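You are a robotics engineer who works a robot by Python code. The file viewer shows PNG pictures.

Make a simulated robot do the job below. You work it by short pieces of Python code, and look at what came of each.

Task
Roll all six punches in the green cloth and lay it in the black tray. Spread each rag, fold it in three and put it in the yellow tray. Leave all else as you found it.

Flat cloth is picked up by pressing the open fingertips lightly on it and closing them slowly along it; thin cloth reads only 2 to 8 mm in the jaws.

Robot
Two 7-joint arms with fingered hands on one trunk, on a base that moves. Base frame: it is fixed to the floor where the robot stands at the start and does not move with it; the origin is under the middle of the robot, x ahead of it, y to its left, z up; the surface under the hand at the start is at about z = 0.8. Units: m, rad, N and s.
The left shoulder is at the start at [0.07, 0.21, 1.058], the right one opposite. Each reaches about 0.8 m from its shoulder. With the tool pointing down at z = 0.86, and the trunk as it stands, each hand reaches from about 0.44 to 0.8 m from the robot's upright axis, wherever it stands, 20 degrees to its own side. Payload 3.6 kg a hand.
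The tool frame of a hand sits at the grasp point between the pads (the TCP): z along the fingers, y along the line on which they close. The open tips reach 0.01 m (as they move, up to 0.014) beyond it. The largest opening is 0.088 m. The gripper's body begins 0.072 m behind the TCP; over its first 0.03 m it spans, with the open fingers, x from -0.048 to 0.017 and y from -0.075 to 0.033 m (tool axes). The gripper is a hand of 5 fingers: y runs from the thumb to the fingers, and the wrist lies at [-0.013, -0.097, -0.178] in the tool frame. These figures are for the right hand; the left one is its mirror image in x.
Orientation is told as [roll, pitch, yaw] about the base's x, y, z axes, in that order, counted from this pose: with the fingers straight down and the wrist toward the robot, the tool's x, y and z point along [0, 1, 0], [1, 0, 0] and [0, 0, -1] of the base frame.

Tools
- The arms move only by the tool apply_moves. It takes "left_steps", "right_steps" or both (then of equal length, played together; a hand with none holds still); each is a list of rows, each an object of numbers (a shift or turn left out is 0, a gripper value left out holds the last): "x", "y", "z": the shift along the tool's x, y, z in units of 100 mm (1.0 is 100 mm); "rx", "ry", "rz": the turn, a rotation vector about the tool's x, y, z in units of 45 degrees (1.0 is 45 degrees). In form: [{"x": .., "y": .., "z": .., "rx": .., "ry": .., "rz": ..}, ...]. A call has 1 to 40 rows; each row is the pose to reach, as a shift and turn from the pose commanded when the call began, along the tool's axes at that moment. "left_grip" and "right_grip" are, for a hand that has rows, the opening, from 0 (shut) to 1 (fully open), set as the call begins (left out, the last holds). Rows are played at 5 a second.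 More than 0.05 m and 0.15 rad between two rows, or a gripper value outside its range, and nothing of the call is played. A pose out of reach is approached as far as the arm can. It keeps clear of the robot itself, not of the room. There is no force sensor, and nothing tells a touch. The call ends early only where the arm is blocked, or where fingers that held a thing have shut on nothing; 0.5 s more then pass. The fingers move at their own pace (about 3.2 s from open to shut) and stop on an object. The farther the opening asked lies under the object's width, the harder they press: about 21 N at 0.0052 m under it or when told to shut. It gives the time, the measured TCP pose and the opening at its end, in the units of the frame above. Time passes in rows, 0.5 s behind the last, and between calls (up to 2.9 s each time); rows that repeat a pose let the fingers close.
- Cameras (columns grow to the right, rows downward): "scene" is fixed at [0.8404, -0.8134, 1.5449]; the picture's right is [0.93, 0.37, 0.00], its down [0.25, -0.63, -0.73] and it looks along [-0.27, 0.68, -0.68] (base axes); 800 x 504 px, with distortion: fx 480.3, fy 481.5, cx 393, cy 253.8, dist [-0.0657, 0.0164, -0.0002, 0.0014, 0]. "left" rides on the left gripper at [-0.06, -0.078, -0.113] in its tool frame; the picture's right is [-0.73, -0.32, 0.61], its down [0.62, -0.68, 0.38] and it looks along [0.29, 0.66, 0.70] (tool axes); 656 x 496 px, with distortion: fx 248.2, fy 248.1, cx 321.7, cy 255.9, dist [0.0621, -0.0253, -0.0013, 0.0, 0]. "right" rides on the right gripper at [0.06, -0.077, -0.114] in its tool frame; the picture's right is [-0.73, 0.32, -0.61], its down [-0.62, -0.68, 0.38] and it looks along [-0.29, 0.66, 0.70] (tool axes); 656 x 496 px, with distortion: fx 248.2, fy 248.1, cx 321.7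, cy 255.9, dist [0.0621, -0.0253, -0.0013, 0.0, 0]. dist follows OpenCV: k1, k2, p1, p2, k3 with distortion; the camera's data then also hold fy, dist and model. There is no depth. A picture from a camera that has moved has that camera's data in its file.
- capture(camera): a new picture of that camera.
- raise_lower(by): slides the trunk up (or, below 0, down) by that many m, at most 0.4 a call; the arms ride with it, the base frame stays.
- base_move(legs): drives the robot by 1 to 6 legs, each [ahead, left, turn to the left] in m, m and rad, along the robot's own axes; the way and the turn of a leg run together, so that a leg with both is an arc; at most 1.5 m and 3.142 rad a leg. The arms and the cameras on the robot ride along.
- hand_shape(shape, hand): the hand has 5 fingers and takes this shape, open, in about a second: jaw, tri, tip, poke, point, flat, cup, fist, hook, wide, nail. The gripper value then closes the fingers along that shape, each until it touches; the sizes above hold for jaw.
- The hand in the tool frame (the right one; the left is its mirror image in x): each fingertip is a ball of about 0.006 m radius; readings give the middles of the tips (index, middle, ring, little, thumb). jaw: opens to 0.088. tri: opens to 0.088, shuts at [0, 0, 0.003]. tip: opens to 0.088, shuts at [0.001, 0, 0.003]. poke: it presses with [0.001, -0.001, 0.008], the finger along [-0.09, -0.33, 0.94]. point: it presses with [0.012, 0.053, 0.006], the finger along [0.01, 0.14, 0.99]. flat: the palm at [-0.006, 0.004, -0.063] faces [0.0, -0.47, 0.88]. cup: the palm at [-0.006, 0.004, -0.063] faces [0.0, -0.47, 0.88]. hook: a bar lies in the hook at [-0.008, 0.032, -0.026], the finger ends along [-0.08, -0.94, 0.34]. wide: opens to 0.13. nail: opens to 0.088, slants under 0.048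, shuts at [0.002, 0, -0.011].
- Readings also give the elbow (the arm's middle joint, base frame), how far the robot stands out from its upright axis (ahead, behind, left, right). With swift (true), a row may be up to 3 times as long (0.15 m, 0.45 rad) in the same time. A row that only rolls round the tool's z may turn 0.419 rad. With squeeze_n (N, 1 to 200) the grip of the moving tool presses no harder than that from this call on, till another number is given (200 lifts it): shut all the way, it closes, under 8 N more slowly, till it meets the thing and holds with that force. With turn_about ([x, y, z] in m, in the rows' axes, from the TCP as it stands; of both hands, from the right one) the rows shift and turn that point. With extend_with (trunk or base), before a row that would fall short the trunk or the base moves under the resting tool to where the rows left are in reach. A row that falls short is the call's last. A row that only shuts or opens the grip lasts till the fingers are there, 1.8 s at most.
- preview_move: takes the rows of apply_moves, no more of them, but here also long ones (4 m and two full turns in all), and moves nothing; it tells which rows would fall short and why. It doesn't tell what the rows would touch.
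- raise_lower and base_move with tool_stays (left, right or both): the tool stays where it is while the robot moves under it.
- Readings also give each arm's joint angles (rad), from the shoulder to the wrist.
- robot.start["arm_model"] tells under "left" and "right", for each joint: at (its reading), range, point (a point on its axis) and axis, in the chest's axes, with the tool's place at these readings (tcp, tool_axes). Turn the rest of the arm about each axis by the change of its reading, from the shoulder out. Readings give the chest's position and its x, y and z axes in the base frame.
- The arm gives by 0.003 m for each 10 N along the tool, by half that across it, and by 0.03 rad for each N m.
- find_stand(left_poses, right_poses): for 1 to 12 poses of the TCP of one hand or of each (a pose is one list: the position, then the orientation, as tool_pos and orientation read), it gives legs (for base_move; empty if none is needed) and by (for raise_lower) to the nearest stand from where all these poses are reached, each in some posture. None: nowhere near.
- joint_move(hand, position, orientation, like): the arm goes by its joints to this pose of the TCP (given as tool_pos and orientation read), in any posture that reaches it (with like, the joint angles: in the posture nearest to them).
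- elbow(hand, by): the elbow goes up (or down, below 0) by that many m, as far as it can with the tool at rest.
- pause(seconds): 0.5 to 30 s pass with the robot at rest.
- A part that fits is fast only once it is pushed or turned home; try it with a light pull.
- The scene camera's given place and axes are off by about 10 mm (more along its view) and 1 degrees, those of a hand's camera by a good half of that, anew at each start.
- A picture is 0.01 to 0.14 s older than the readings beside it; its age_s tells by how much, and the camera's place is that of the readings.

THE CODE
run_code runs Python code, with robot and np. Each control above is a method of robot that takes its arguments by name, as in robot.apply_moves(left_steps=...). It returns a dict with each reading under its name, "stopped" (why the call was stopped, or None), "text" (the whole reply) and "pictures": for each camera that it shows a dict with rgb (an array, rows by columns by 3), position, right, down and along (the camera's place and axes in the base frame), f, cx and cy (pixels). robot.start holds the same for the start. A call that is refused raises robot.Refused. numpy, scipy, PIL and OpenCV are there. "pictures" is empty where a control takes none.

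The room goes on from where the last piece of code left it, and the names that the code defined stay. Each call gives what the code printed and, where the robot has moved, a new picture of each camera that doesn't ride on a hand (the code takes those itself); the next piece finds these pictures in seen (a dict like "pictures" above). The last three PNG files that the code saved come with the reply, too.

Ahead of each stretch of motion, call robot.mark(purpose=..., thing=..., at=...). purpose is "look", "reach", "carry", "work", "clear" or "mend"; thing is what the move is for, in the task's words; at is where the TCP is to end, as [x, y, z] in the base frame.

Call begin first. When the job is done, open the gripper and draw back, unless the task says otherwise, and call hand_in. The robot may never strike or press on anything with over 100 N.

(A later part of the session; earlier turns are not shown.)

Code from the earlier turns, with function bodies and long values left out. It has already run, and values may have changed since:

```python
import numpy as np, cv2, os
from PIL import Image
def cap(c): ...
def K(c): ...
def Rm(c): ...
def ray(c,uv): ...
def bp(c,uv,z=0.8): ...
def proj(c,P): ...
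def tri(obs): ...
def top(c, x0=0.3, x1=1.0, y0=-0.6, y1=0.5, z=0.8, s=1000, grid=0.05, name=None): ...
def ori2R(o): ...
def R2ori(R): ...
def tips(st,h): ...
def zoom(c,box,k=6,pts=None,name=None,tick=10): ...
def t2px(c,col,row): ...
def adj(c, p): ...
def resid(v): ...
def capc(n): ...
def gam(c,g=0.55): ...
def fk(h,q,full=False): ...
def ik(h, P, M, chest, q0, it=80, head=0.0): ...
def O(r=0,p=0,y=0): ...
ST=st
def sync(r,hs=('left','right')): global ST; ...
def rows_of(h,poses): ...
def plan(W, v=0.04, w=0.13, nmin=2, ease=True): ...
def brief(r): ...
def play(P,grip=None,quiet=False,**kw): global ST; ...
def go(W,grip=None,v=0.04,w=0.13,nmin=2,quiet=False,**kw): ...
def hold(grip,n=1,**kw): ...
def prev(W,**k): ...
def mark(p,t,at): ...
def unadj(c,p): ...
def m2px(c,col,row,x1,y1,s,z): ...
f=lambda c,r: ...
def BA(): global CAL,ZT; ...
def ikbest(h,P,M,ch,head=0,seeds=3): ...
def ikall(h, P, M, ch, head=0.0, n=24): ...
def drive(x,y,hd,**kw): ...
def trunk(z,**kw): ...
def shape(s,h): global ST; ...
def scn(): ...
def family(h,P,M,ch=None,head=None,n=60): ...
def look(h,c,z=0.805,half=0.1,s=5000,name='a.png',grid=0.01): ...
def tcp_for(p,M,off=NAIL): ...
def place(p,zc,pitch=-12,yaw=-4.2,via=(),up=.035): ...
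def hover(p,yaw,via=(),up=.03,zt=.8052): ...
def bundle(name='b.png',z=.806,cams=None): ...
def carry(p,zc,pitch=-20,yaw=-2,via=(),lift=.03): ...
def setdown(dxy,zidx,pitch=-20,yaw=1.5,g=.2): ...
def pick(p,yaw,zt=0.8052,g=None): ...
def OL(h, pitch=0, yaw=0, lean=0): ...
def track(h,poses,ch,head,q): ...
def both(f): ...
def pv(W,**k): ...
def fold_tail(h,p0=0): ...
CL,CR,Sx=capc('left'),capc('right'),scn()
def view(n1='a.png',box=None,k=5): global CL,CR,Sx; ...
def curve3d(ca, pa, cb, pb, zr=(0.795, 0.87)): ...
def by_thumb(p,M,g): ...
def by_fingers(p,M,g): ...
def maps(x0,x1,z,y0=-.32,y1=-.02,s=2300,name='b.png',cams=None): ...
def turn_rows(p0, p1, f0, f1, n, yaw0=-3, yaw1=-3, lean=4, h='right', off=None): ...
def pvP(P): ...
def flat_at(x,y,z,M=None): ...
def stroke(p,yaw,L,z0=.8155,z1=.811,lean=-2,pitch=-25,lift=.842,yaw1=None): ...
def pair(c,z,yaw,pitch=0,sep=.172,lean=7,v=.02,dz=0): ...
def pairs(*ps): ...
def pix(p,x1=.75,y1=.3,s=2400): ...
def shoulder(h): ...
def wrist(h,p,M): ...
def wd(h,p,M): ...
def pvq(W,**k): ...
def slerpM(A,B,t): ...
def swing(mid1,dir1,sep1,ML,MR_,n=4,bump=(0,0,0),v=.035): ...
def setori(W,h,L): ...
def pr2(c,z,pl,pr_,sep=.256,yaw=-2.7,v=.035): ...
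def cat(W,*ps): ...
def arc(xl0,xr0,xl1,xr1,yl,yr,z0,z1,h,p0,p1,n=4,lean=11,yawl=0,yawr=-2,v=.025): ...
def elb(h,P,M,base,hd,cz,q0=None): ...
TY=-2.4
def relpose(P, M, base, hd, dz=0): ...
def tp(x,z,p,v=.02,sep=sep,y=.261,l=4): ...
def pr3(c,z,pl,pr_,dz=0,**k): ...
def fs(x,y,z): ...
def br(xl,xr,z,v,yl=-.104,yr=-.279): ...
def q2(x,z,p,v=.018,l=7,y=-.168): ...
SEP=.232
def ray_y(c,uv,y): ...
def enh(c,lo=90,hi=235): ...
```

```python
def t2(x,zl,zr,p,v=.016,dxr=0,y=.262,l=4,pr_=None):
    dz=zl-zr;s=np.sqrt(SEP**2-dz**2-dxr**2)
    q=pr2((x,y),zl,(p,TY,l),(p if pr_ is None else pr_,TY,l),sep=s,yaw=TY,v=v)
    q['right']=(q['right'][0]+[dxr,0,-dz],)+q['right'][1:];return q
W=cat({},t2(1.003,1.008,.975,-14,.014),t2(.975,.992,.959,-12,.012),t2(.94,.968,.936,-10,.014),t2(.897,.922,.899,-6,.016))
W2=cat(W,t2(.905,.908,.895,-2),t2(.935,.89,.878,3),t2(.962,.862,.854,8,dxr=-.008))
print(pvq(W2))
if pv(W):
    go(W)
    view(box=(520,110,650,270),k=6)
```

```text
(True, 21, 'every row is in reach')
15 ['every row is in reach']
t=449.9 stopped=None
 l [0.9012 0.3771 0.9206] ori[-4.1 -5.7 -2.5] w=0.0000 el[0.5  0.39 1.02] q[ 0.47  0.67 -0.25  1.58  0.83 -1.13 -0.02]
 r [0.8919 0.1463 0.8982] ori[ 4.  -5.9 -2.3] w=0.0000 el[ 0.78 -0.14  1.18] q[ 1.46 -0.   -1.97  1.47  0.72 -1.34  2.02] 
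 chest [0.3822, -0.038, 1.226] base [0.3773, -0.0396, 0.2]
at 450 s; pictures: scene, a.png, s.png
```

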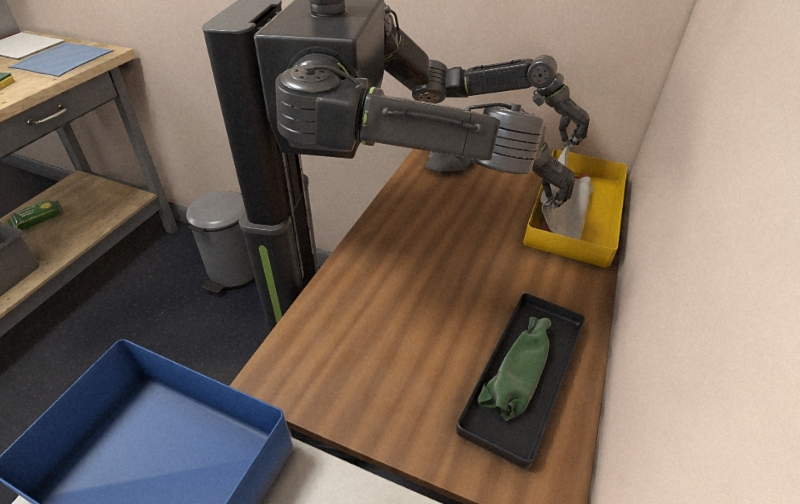

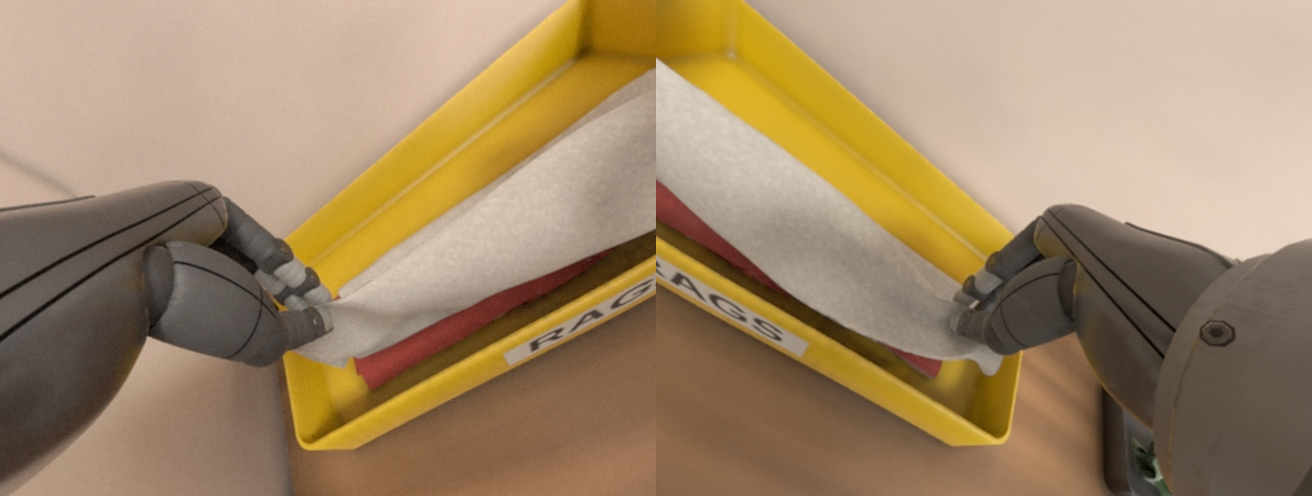

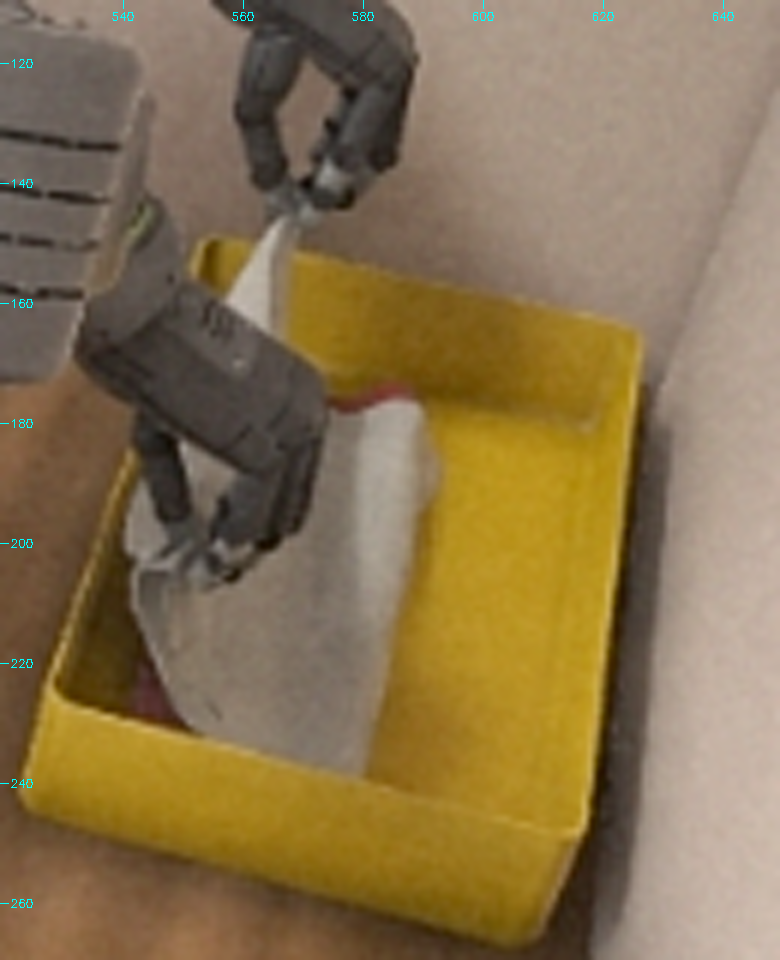

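```python
W=cat({},t2(.905,.912,.898,-2),t2(.932,.902,.892,2),t2(.957,.88,.872,6,dxr=-.005),t2(.975,.855,.849,9,.012,dxr=-.011))
if pv(W):
    mark('work','white rag',[.972,.262,.852])
    go(W)
    view(box=(520,110,650,270),k=6)
    maps(.82,1.08,.822,y0=.04,y1=.48,s=1450)
```

```text
9 ['every row is in reach']
t=452.3 stopped=None
 l [0.9801 0.3779 0.8539] ori[-4.1  9.1 -2.4] w=0.0000 el[0.63 0.33 1.07] q[ 0.93  0.37 -0.45  0.71  0.77 -1.1  -0.27]
 r [0.9595 0.1462 0.8476] ori[ 4.   9.  -2.3] w=0.0000 el[ 0.76 -0.13  1.13] q[ 1.28 -0.06 -1.76  0.9   0.93 -1.09  1.48] 
 chest [0.383, -0.0383, 1.225] base [0.3773, -0.0396, 0.2]
at 452 s; pictures: scene, a.png, s.png, b.png
```

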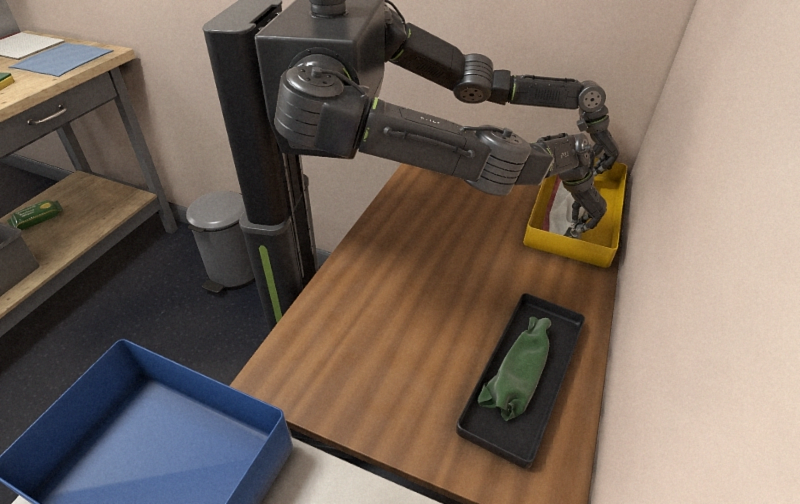

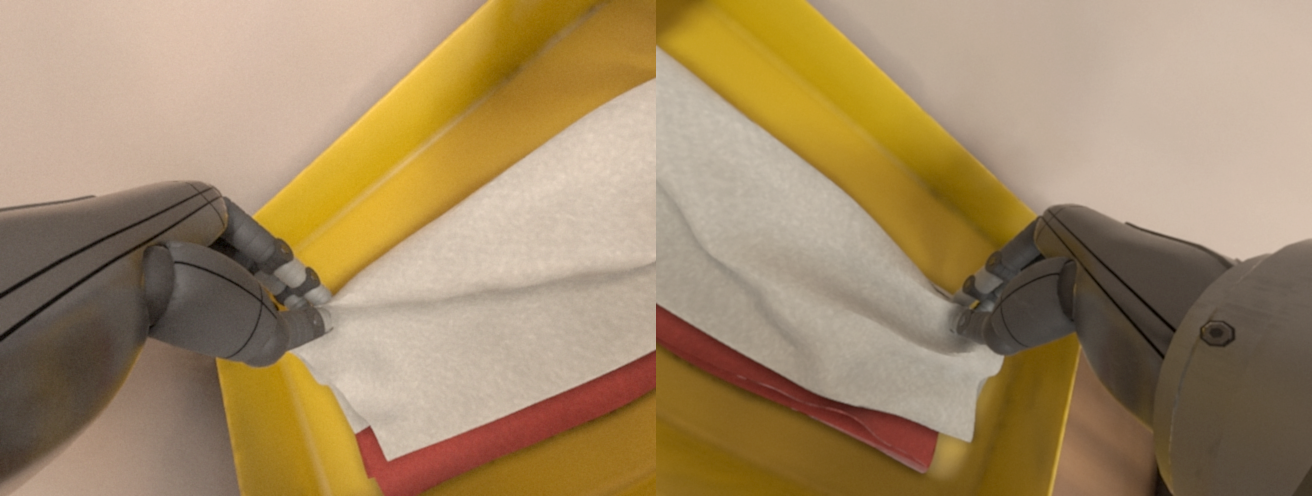

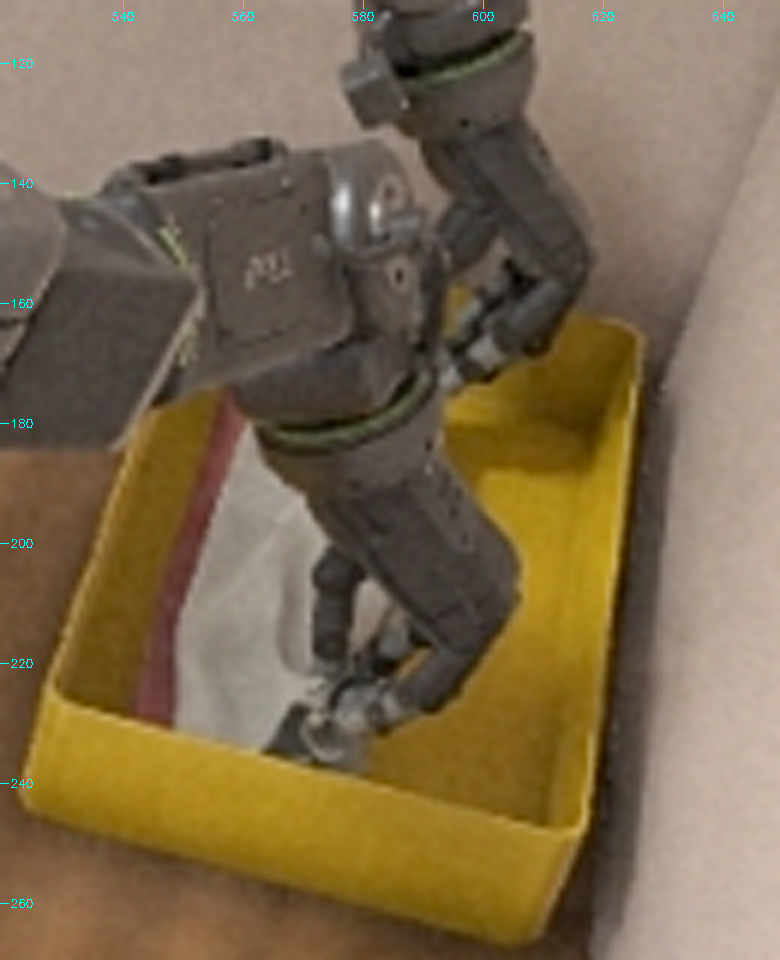

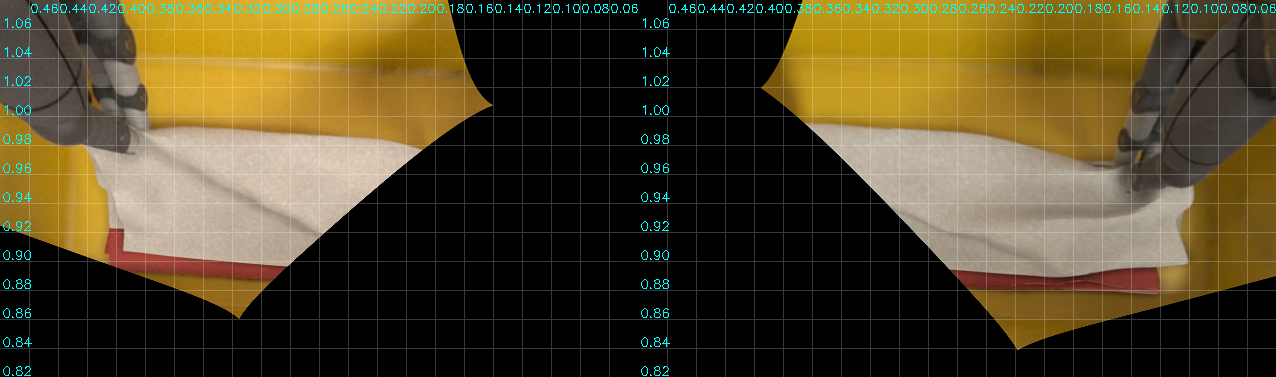

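```python
mark('clear','white rag',[.96,.26,.92])
W=cat({},t2(.979,.854,.848,9,.003,dxr=-.009),t2(.982,.858,.853,8,.004,dxr=-.007))
go(W,grip={'left':.33,'right':.33},quiet=True)
W=cat({},t2(.978,.885,.883,6,.02,dxr=-.003),t2(.955,.915,.915,4,.03))
if pv(W): go(W)
view(box=(520,110,650,270),k=6)
maps(.82,1.08,.822,y0=.04,y1=.48,s=1450)
```

```text
4 ['every row is in reach']
t=456.6 stopped=None
 l [0.9597 0.3788 0.9139] ori[-4.   4.2 -2.3] w=0.0293 el[0.59 0.36 1.06] q[ 0.8   0.51 -0.4   1.14  0.79 -1.24 -0.12]
 r [0.9504 0.1462 0.9136] ori[ 3.8  4.  -2.3] w=0.0296 el[ 0.78 -0.15  1.15] q[ 1.34  0.03 -1.65  1.18  0.8  -1.29  1.57] 
 chest [0.383, -0.0382, 1.2251] base [0.3773, -0.0396, 0.2]
at 457 s; pictures: scene, a.png, s.png, b.png
```

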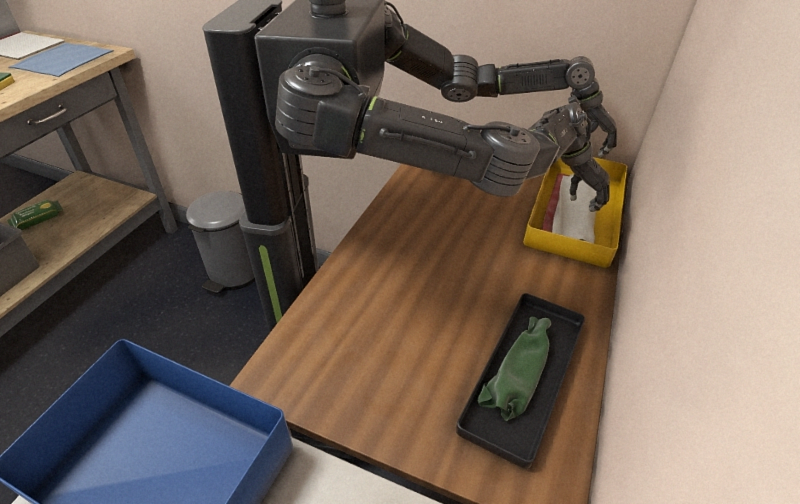

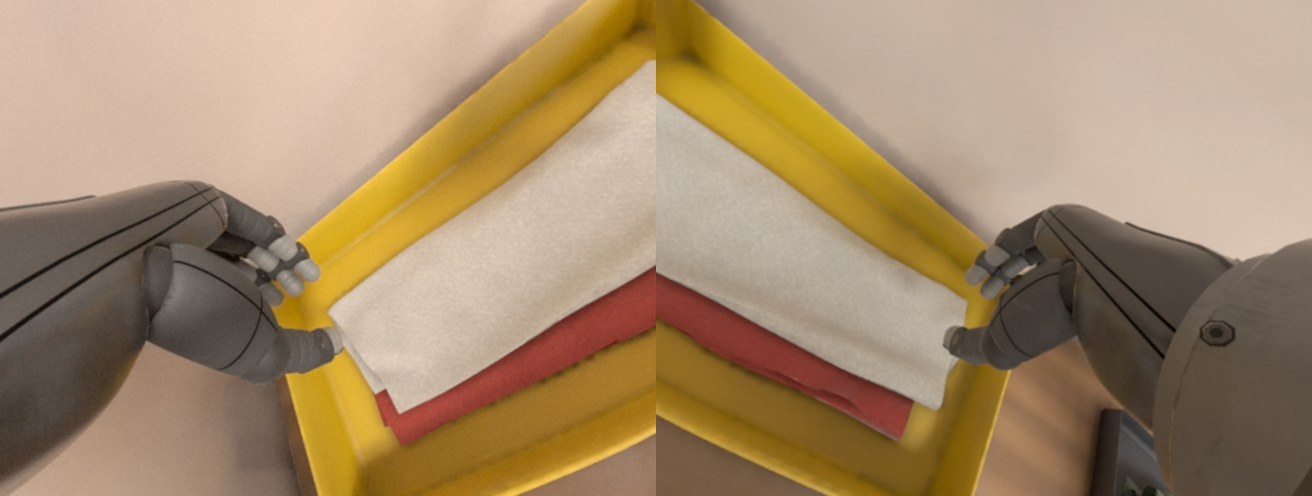

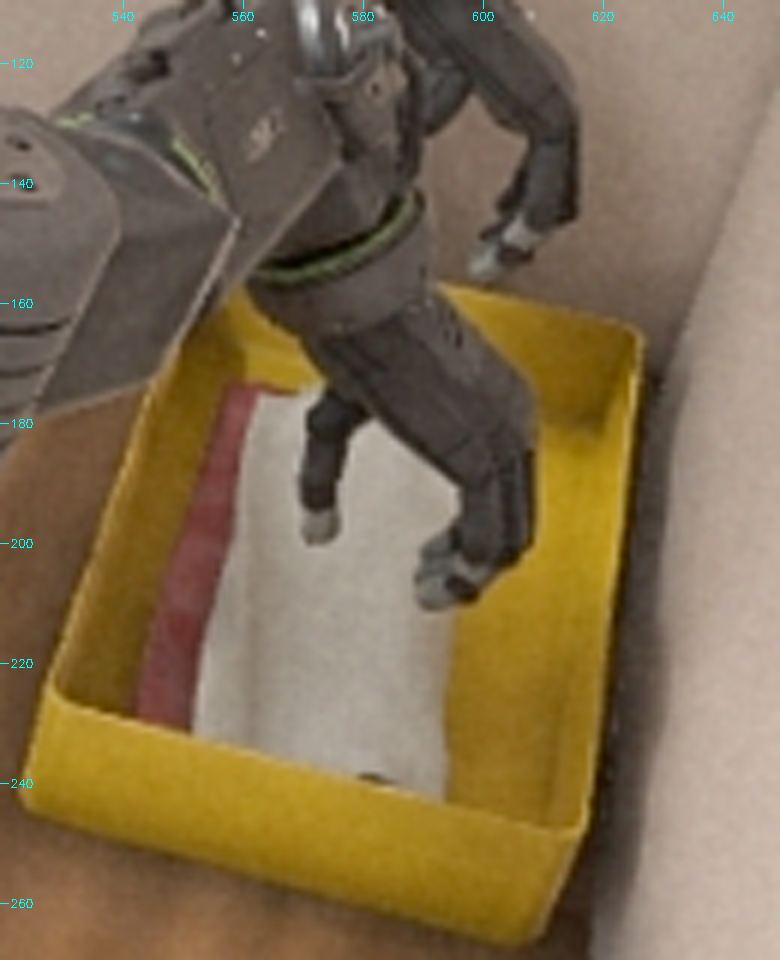

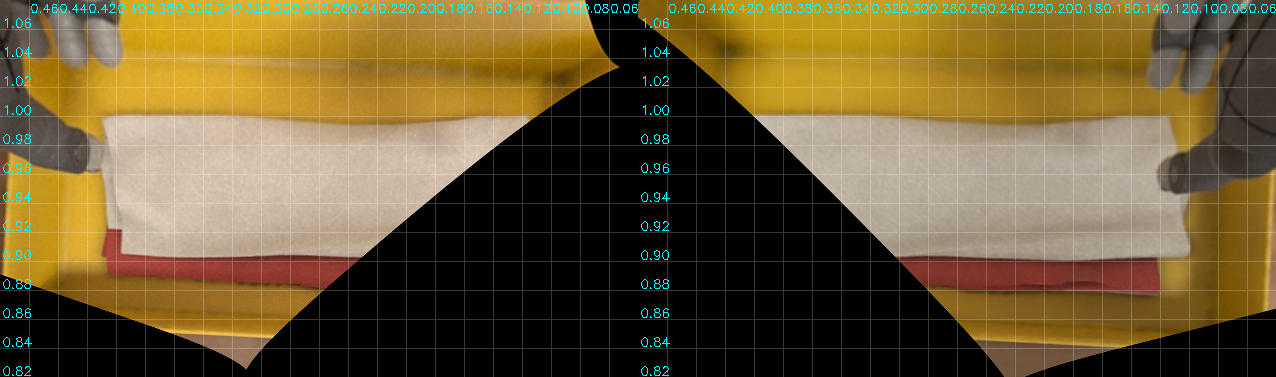

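```python
mark('reach','grey rag',[.53,.31,.81])
drive(.245,-.08,-3)
trunk(1.32)
W={'left':[([.74,.22,.97],OL('left',5,-8,4),.045),([.56,.27,.91],OL('left',10,5,2),.04)],
   'right':[([.78,-.14,.98],OL('right',-2,-5,15),.04),([.68,-.22,.96],OL('right',-6,10,35),.04)]}
if pv(W): go(W,grip={'left':.36,'right':.36})
view(box=(400,100,500,200),k=8)
```

```text
t=458.8 stopped=None
 l [0.9147 0.1828 0.9142] ori[ -3.9   4.2 -16.4] w=0.0293 el[0.55 0.26 1.05] q[ 0.8   0.51 -0.4   1.14  0.78 -1.24 -0.12]
 r [ 0.8484 -0.0401  0.9135] ori[  3.8   4.  -16.4] w=0.0296 el[ 0.61 -0.29  1.15] q[ 1.34  0.03 -1.65  1.18  0.8  -1.29  1.57] 
 chest [0.2535, -0.0805, 1.2251] base [0.2484, -0.0829, -0.041]
10 ['every row is in reach']
t=463.9 stopped=None
 l [0.5596 0.2695 0.9112] ori[-1.7 10.1  5. ] w=0.0316 el[0.23 0.39 1.19] q[-0.85  0.97  0.26  2.24  0.56 -0.94  0.68]
 r [ 0.6797 -0.2199  0.9606] ori[34.9 -6.1 10.2] w=0.0313 el[ 0.44 -0.56  1.23] q[ 1.    1.09 -1.71  2.02  0.2  -0.29  1.72] 
 chest [0.2506, -0.0815, 1.3199] base [0.2484, -0.0829, -0.041]
at 464 s; pictures: scene, a.png, s.png
```

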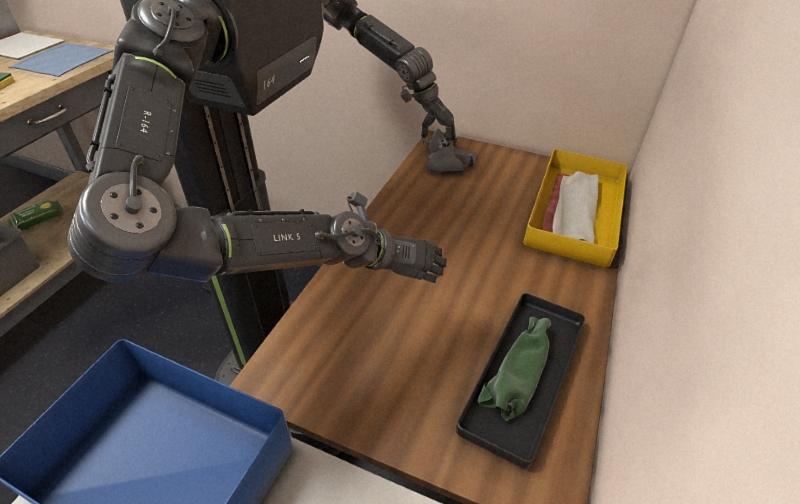

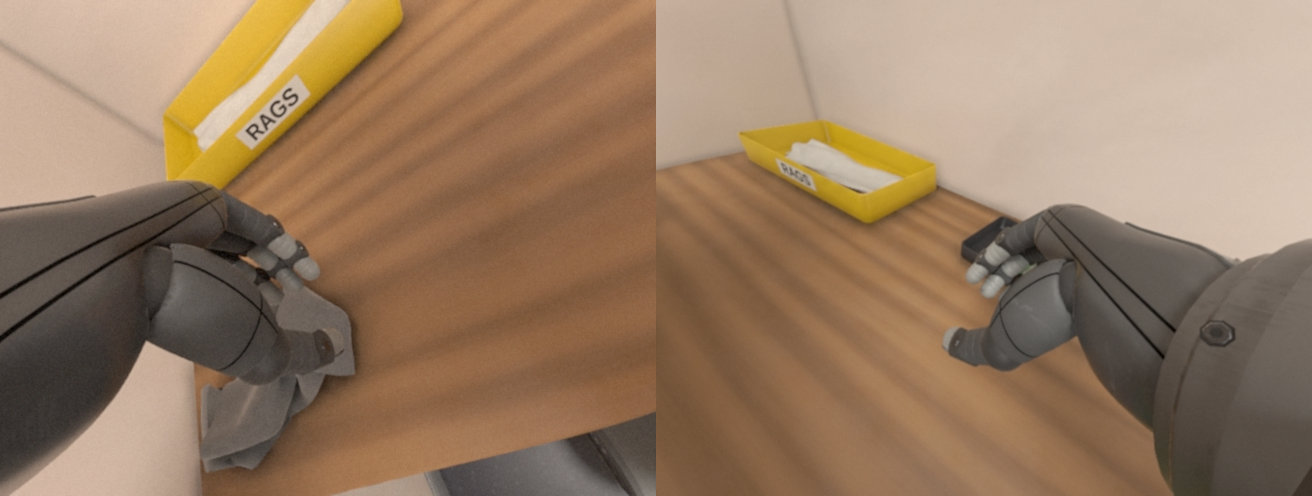

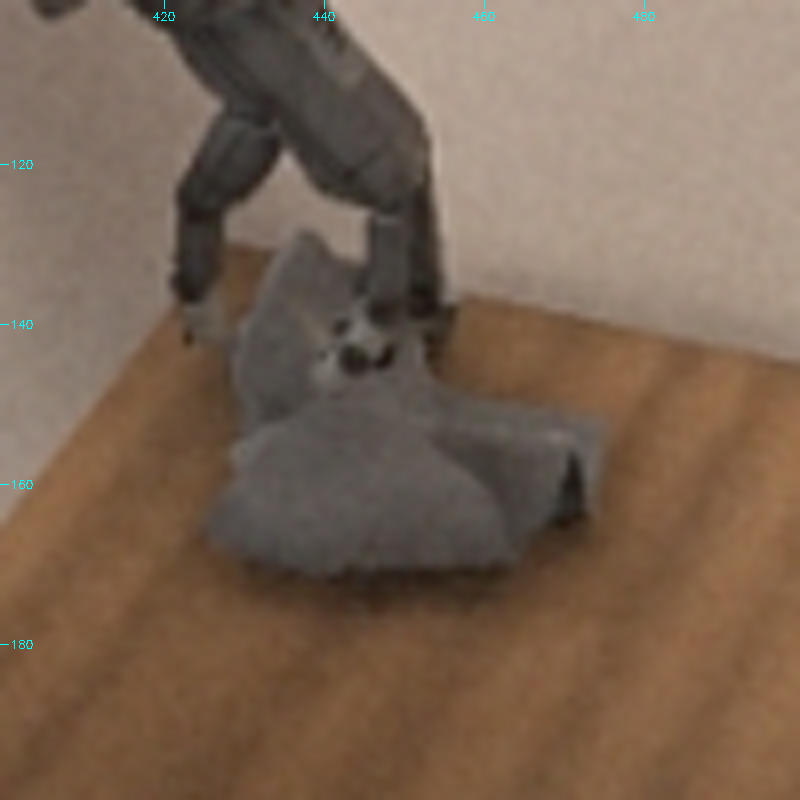

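```python
zoom(enh(CL,40,170),(190,270,380,490),4,name='a.png',tick=10)
Image.fromarray(top(enh(CL,40,170),.46,.68,.26,.52,z=.805,s=3500,grid=.02)).save('b.png')
print(tri([(CL,(355,375)),(Sx,(425.5,165.5))]))
print(curve3d(CL,[(355,365),(353,350),(351,335),(350,320),(340,308),(325,298)],Sx,[(425.5,165.5),(430,170),(439,171.5),(447,170.5),(463,170),(466,166)],(.795,.85)))
print(curve3d(CL,[(345,376),(335,375),(325,373)],Sx,[(425.5,165.5),(428,161),(431,157)],(.795,.85)))
```

```text
(array([0.5289, 0.3128, 0.8033]), [array([-1.1, -0.9]), array([-0.4,  0.1])])
[[0.5347 0.308  0.8046 0.0392]
 [0.5475 0.3079 0.7956 0.0378]
 [0.559  0.3016 0.8003 0.0645]
 [0.5699 0.2944 0.8055 0.0623]
 [0.584  0.2979 0.8071 0.0282]
 [0.6008 0.3082 0.807  0.0326]]
[[0.5305 0.3203 0.8059 0.0405]
 [0.534  0.3247 0.8139 0.0449]
 [0.5382 0.329  0.8213 0.0374]]
at 464 s; pictures: a.png, b.png
```

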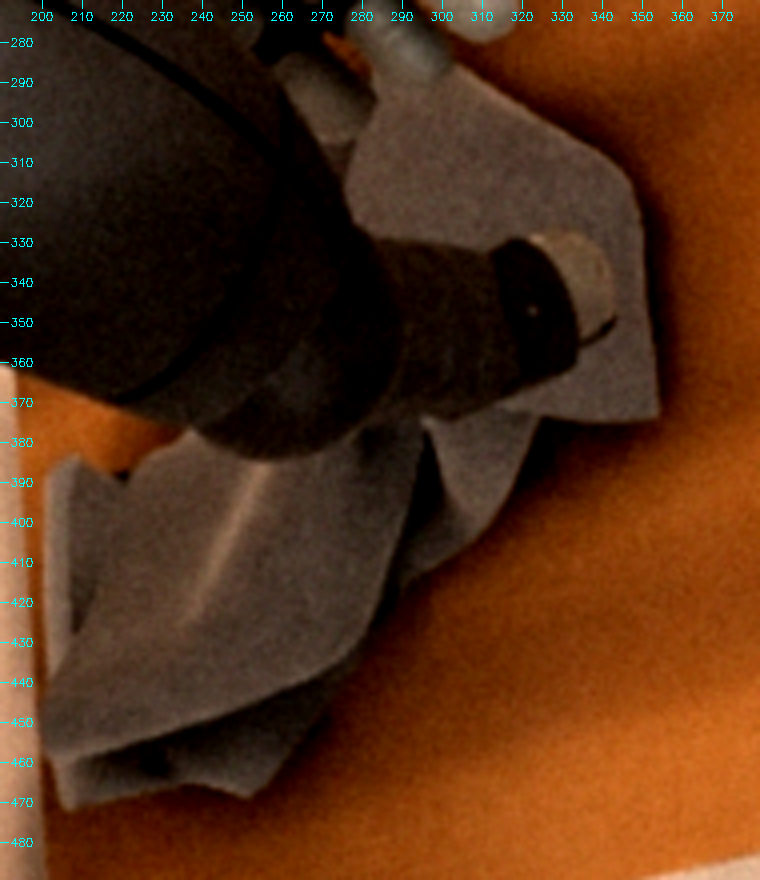

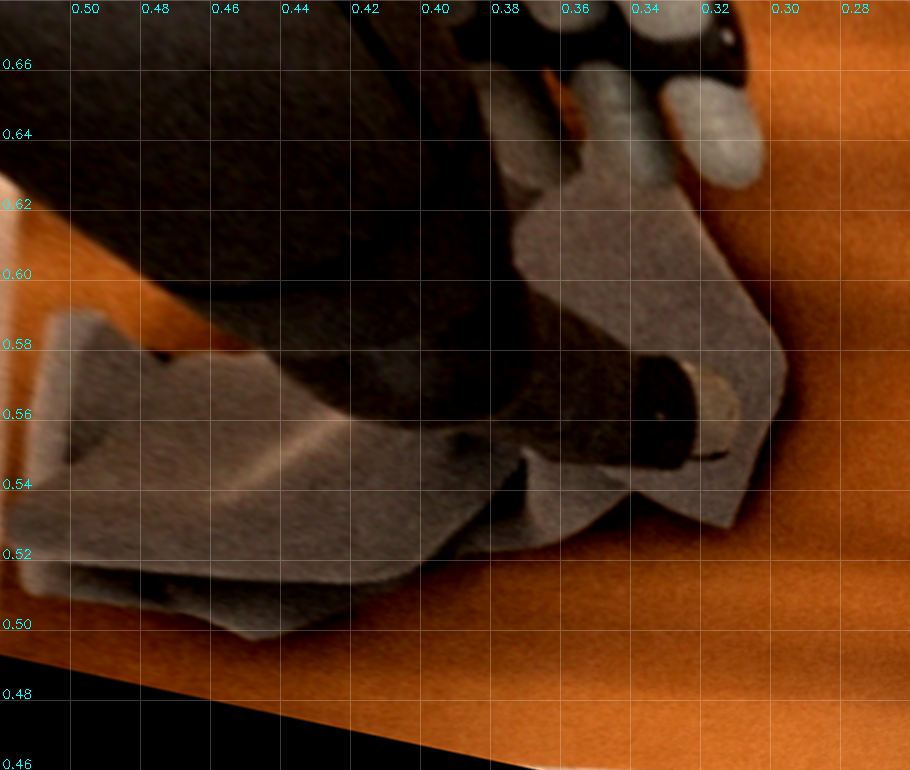

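```python
M=OL('left',-2,14,-6)
p=np.array([.5555,.3185,.8078])
W={'left':[([.556,.312,.86],M,.03),(p+[0,0,.022],M,.02),(p,M,.008)]}
if pv(W):
    go(W,grip={'left':.34})
    view(box=(400,100,500,200),k=8)
```

```text
8 ['every row is in reach']
t=465.8 stopped=None
 l [0.5551 0.3172 0.8115] ori[ 6.  -2.1 13.8] w=0.0307 el[0.19 0.31 1.12] q[-0.72  0.62  0.12  1.91  0.03 -0.66  0.71]
 r [ 0.6793 -0.2206  0.9608] ori[34.9 -6.2 10.2] w=0.0313 el[ 0.44 -0.56  1.23] q[ 1.    1.09 -1.71  2.02  0.2  -0.29  1.72] 
 chest [0.2495, -0.0825, 1.32] base [0.2484, -0.0829, -0.041]
at 466 s; pictures: scene, a.png, s.png
```

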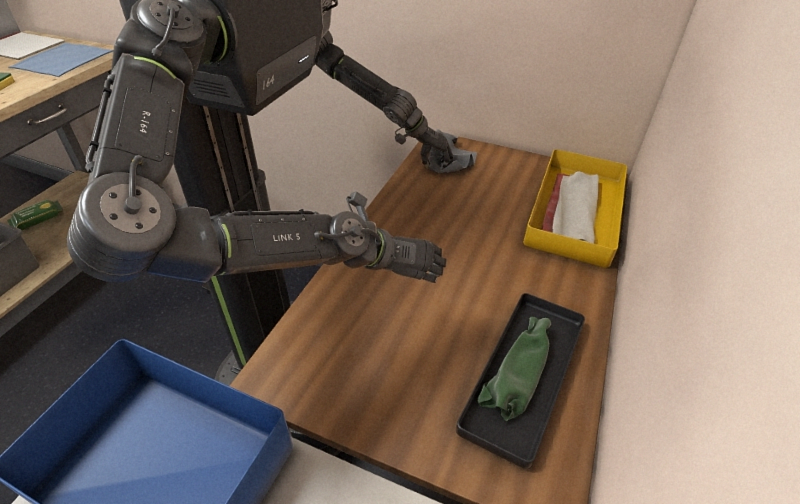

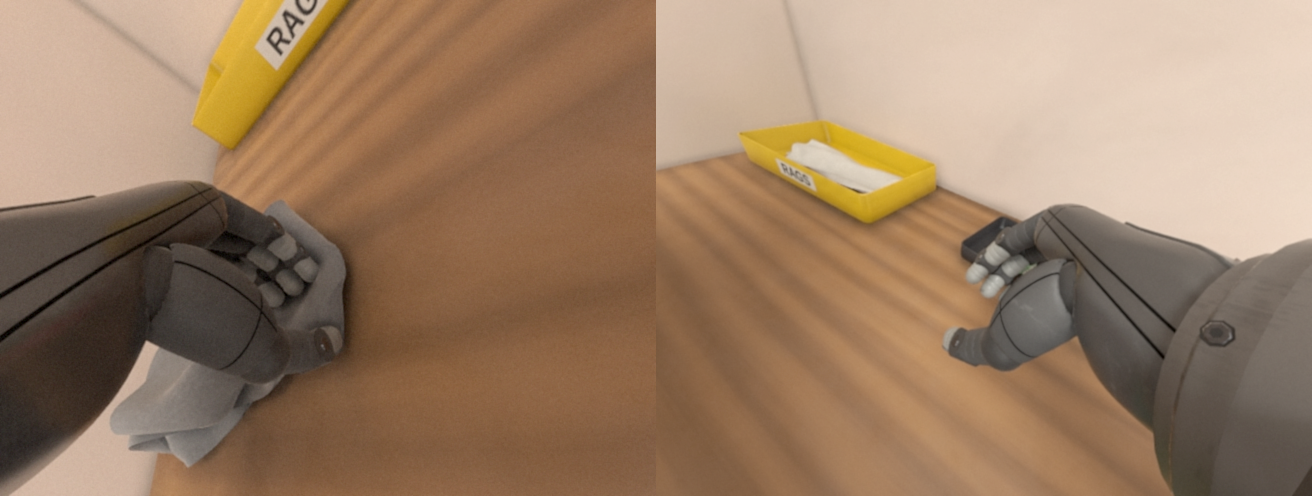

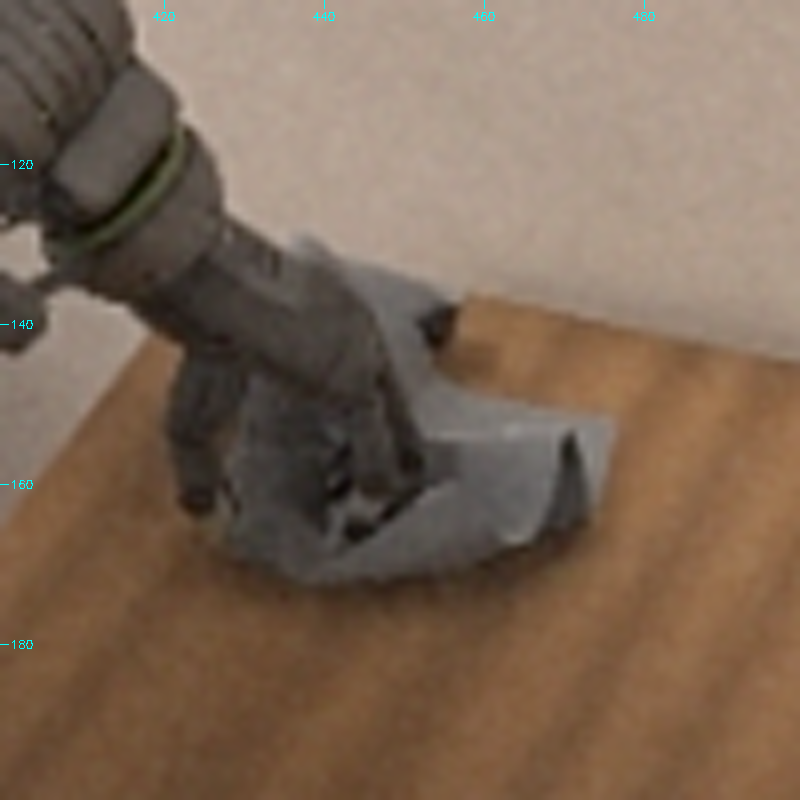

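```python
zoom(enh(CL,30,150),(250,220,380,400),6,name='a.png',tick=10);print(tips(ST,'left'))
```

```text
[[0.5765 0.3182 0.8086]
 [0.5734 0.3312 0.8102]
 [0.5703 0.3443 0.8147]
 [0.5688 0.3559 0.8255]
 [0.5345 0.3119 0.8085]]
at 466 s; pictures: a.png
```

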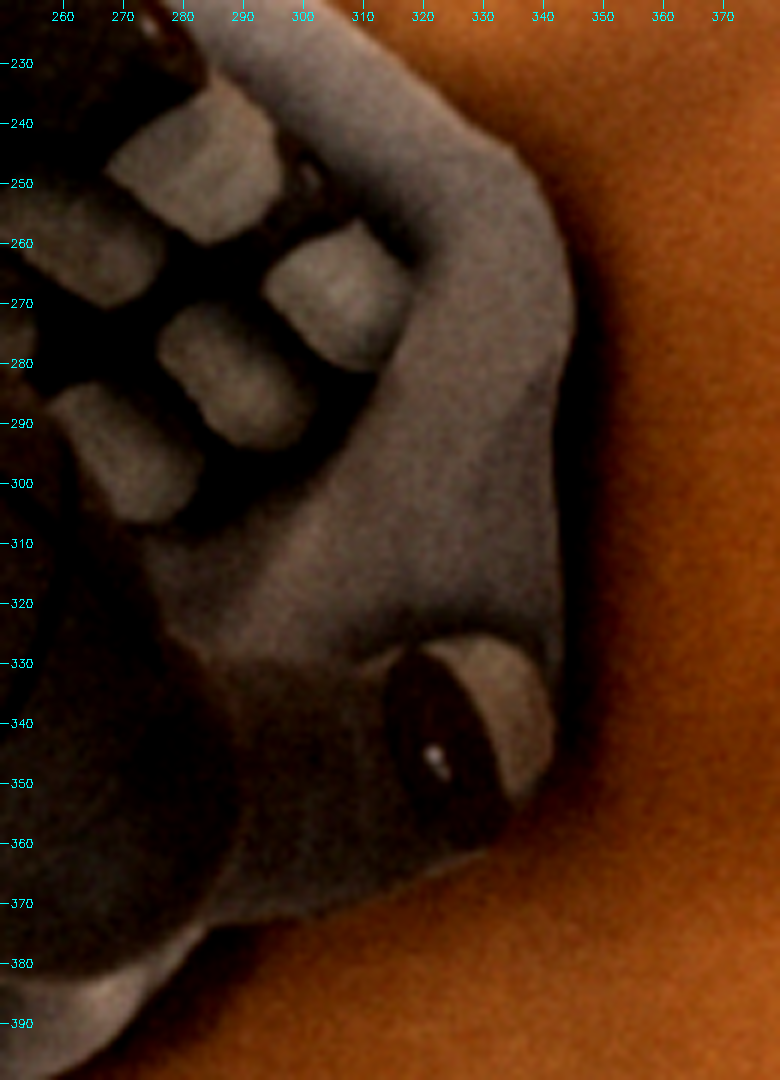

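```python
hold({'left':0},2,squeeze_n=7,quiet=True)
mark('work','grey rag',[.74,-.03,1.2])
go({'left':[([.557,.316,.83],M,.012),([.57,.29,.89],OL('left',-3,10,2),.03)]})
view(box=(400,90,510,200),k=7)
```

```text
t=470.3 stopped=None
 l [0.5696 0.2898 0.8908] ori[-1.9 -3.1 10.1] w=0.0000 el[0.19 0.35 1.16] q[-0.88  0.78  0.25  2.16  0.27 -0.69  0.74]
 r [ 0.6798 -0.2199  0.9607] ori[34.9 -6.2 10.2] w=0.0313 el[ 0.44 -0.56  1.23] q[ 1.    1.09 -1.71  2.02  0.2  -0.29  1.72] 
 chest [0.2503, -0.0816, 1.3203] base [0.2484, -0.0829, -0.041]
at 470 s; pictures: scene, a.png, s.png
```

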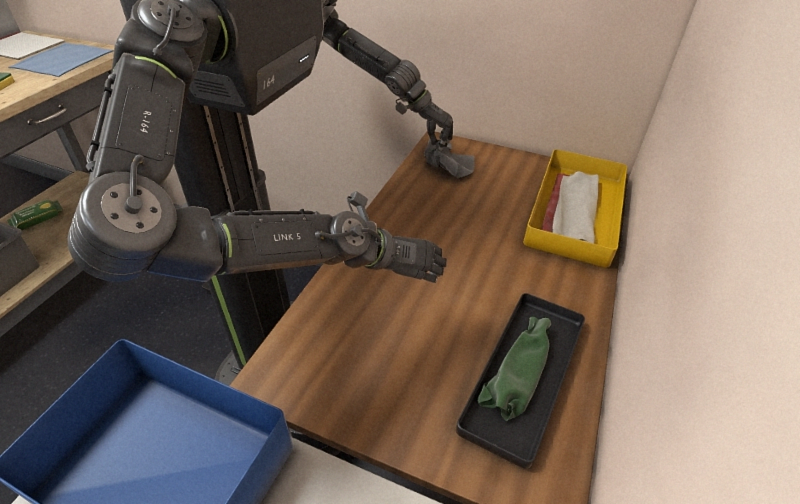

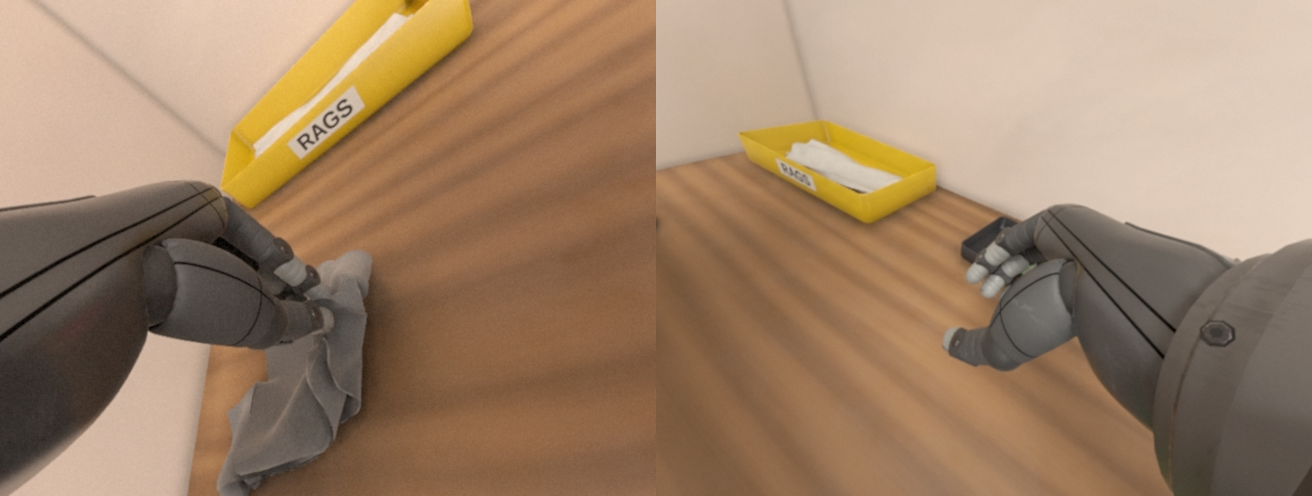

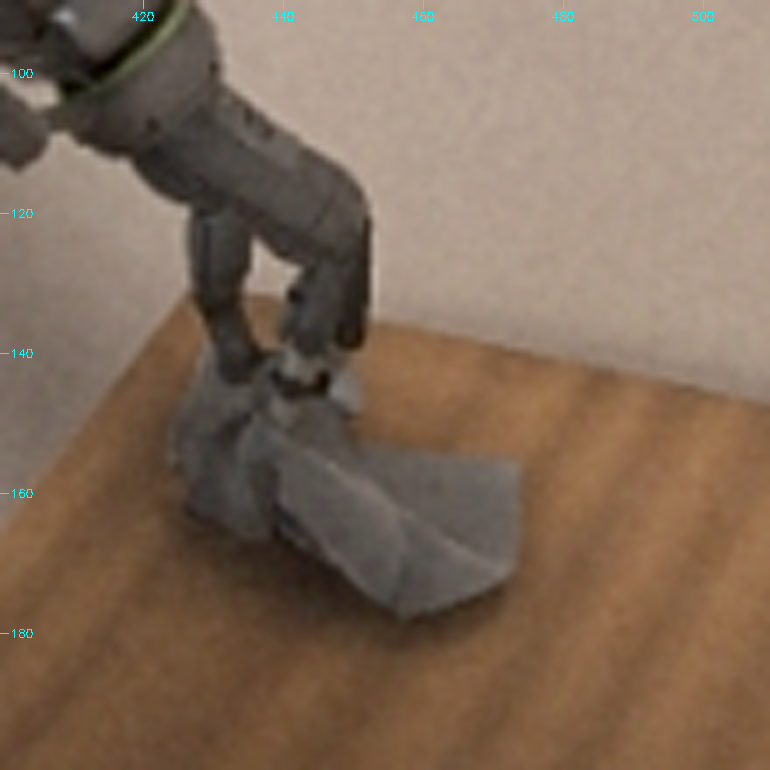

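```python
W={'left':[([.65,.17,.98],OL('left',-8,5,12),.04),([.715,.05,1.1],OL('left',-14,0,28),.04),([.745,-.03,1.21],OL('left',-18,0,40),.03)],
   'right':[([.67,-.22,.96],OL('right',-7,10,42),.04),([.66,-.215,.96],OL('right',-8,8,52),.04),([.65,-.21,.96],OL('right',-8,3,62),.04)]}
if pv(W):
    go(W)
```

```text
15 ['every row is in reach']
t=474.7 stopped=None
 l [ 0.7441 -0.031   1.2102] ori[-39.9 -18.3  -0.1] w=0.0000 el[0.5  0.3  1.13] q[ 0.59  0.67 -0.49  2.35  0.61 -1.22  1.19]
 r [ 0.6492 -0.2095  0.9599] ori[62.2 -8.   3. ] w=0.0313 el[ 0.35 -0.55  1.15] q[ 0.22  1.04 -1.    1.9   0.13  0.14  1.76] 
 chest [0.2514, -0.0824, 1.3201] base [0.2484, -0.0829, -0.041]
at 475 s; pictures: scene
```

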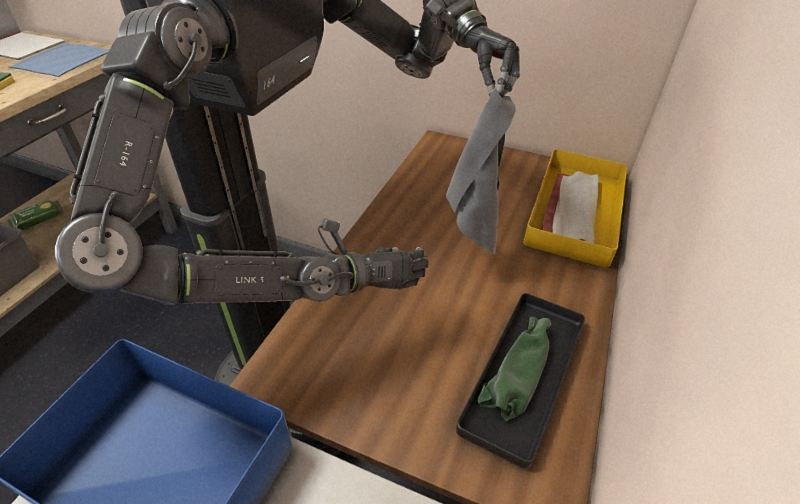

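```python
view(box=(400,60,600,330),k=3)
zoom(enh(CR,30,200),(60,100,340,360),3,name='b.png',tick=20)
```

```text
at 476 s; pictures: a.png, s.png, b.png
```

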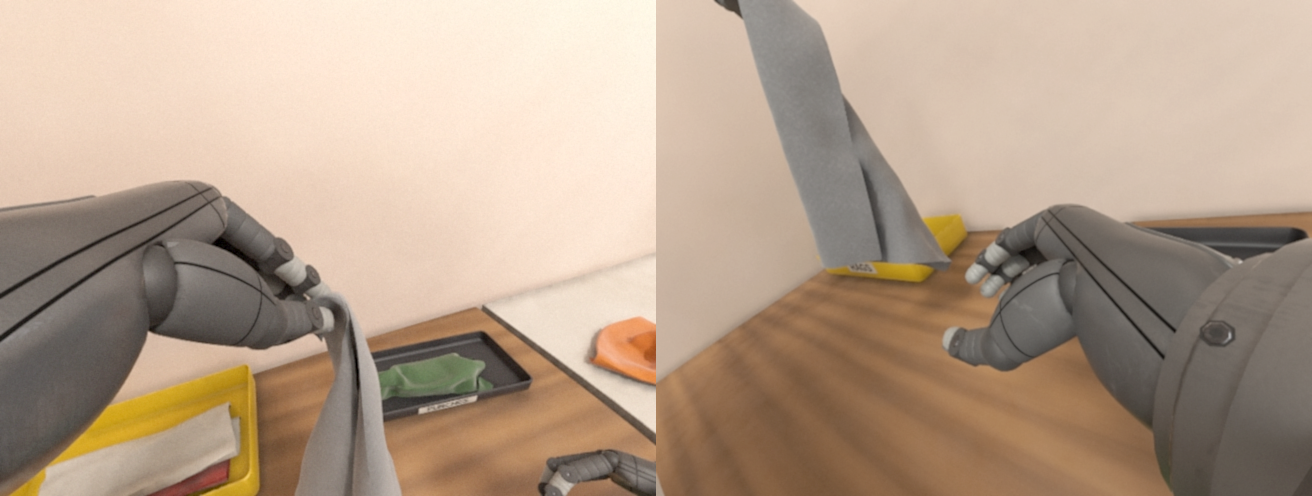

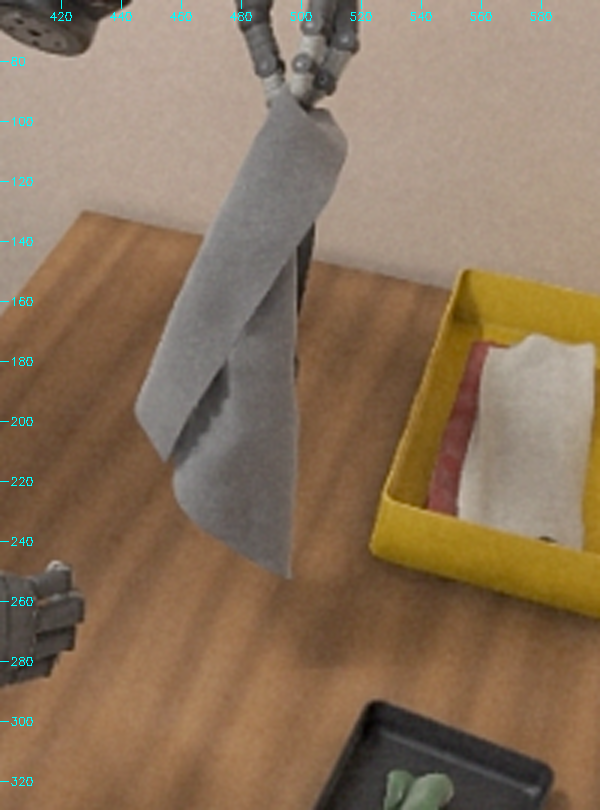

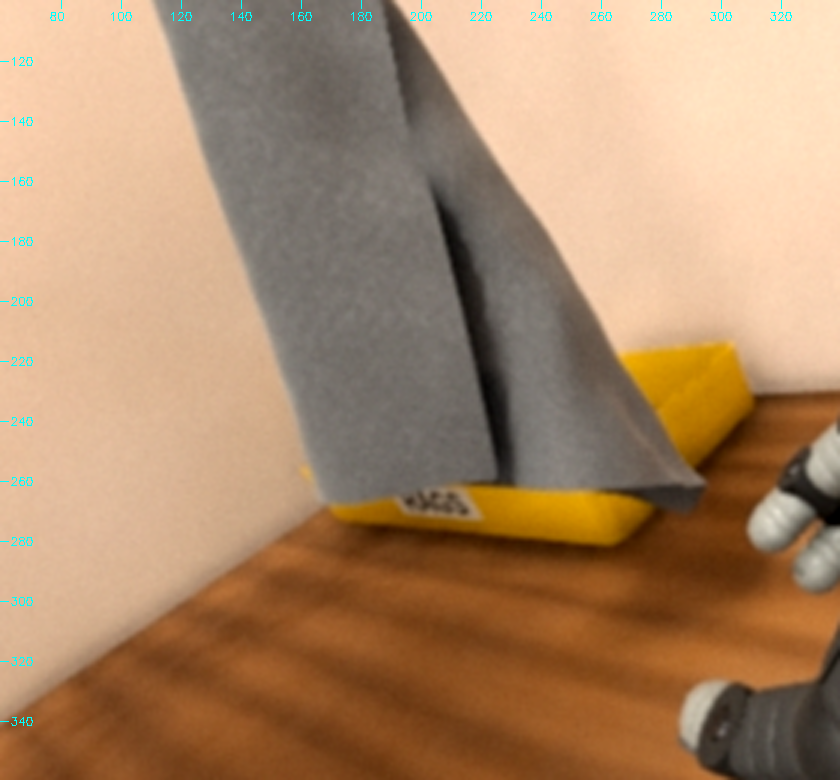

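```python
view()
zoom(enh(CR,30,200),(40,0,320,300),3,name='b.png',tick=20)
zoom(enh(Sx,30,200),(430,80,540,270),5,name='s.png',tick=10)
zoom(enh(CL,30,220),(270,260,420,496),4,name='a.png',tick=20)
```

```text
at 476 s; pictures: b.png, s.png, a.png
```

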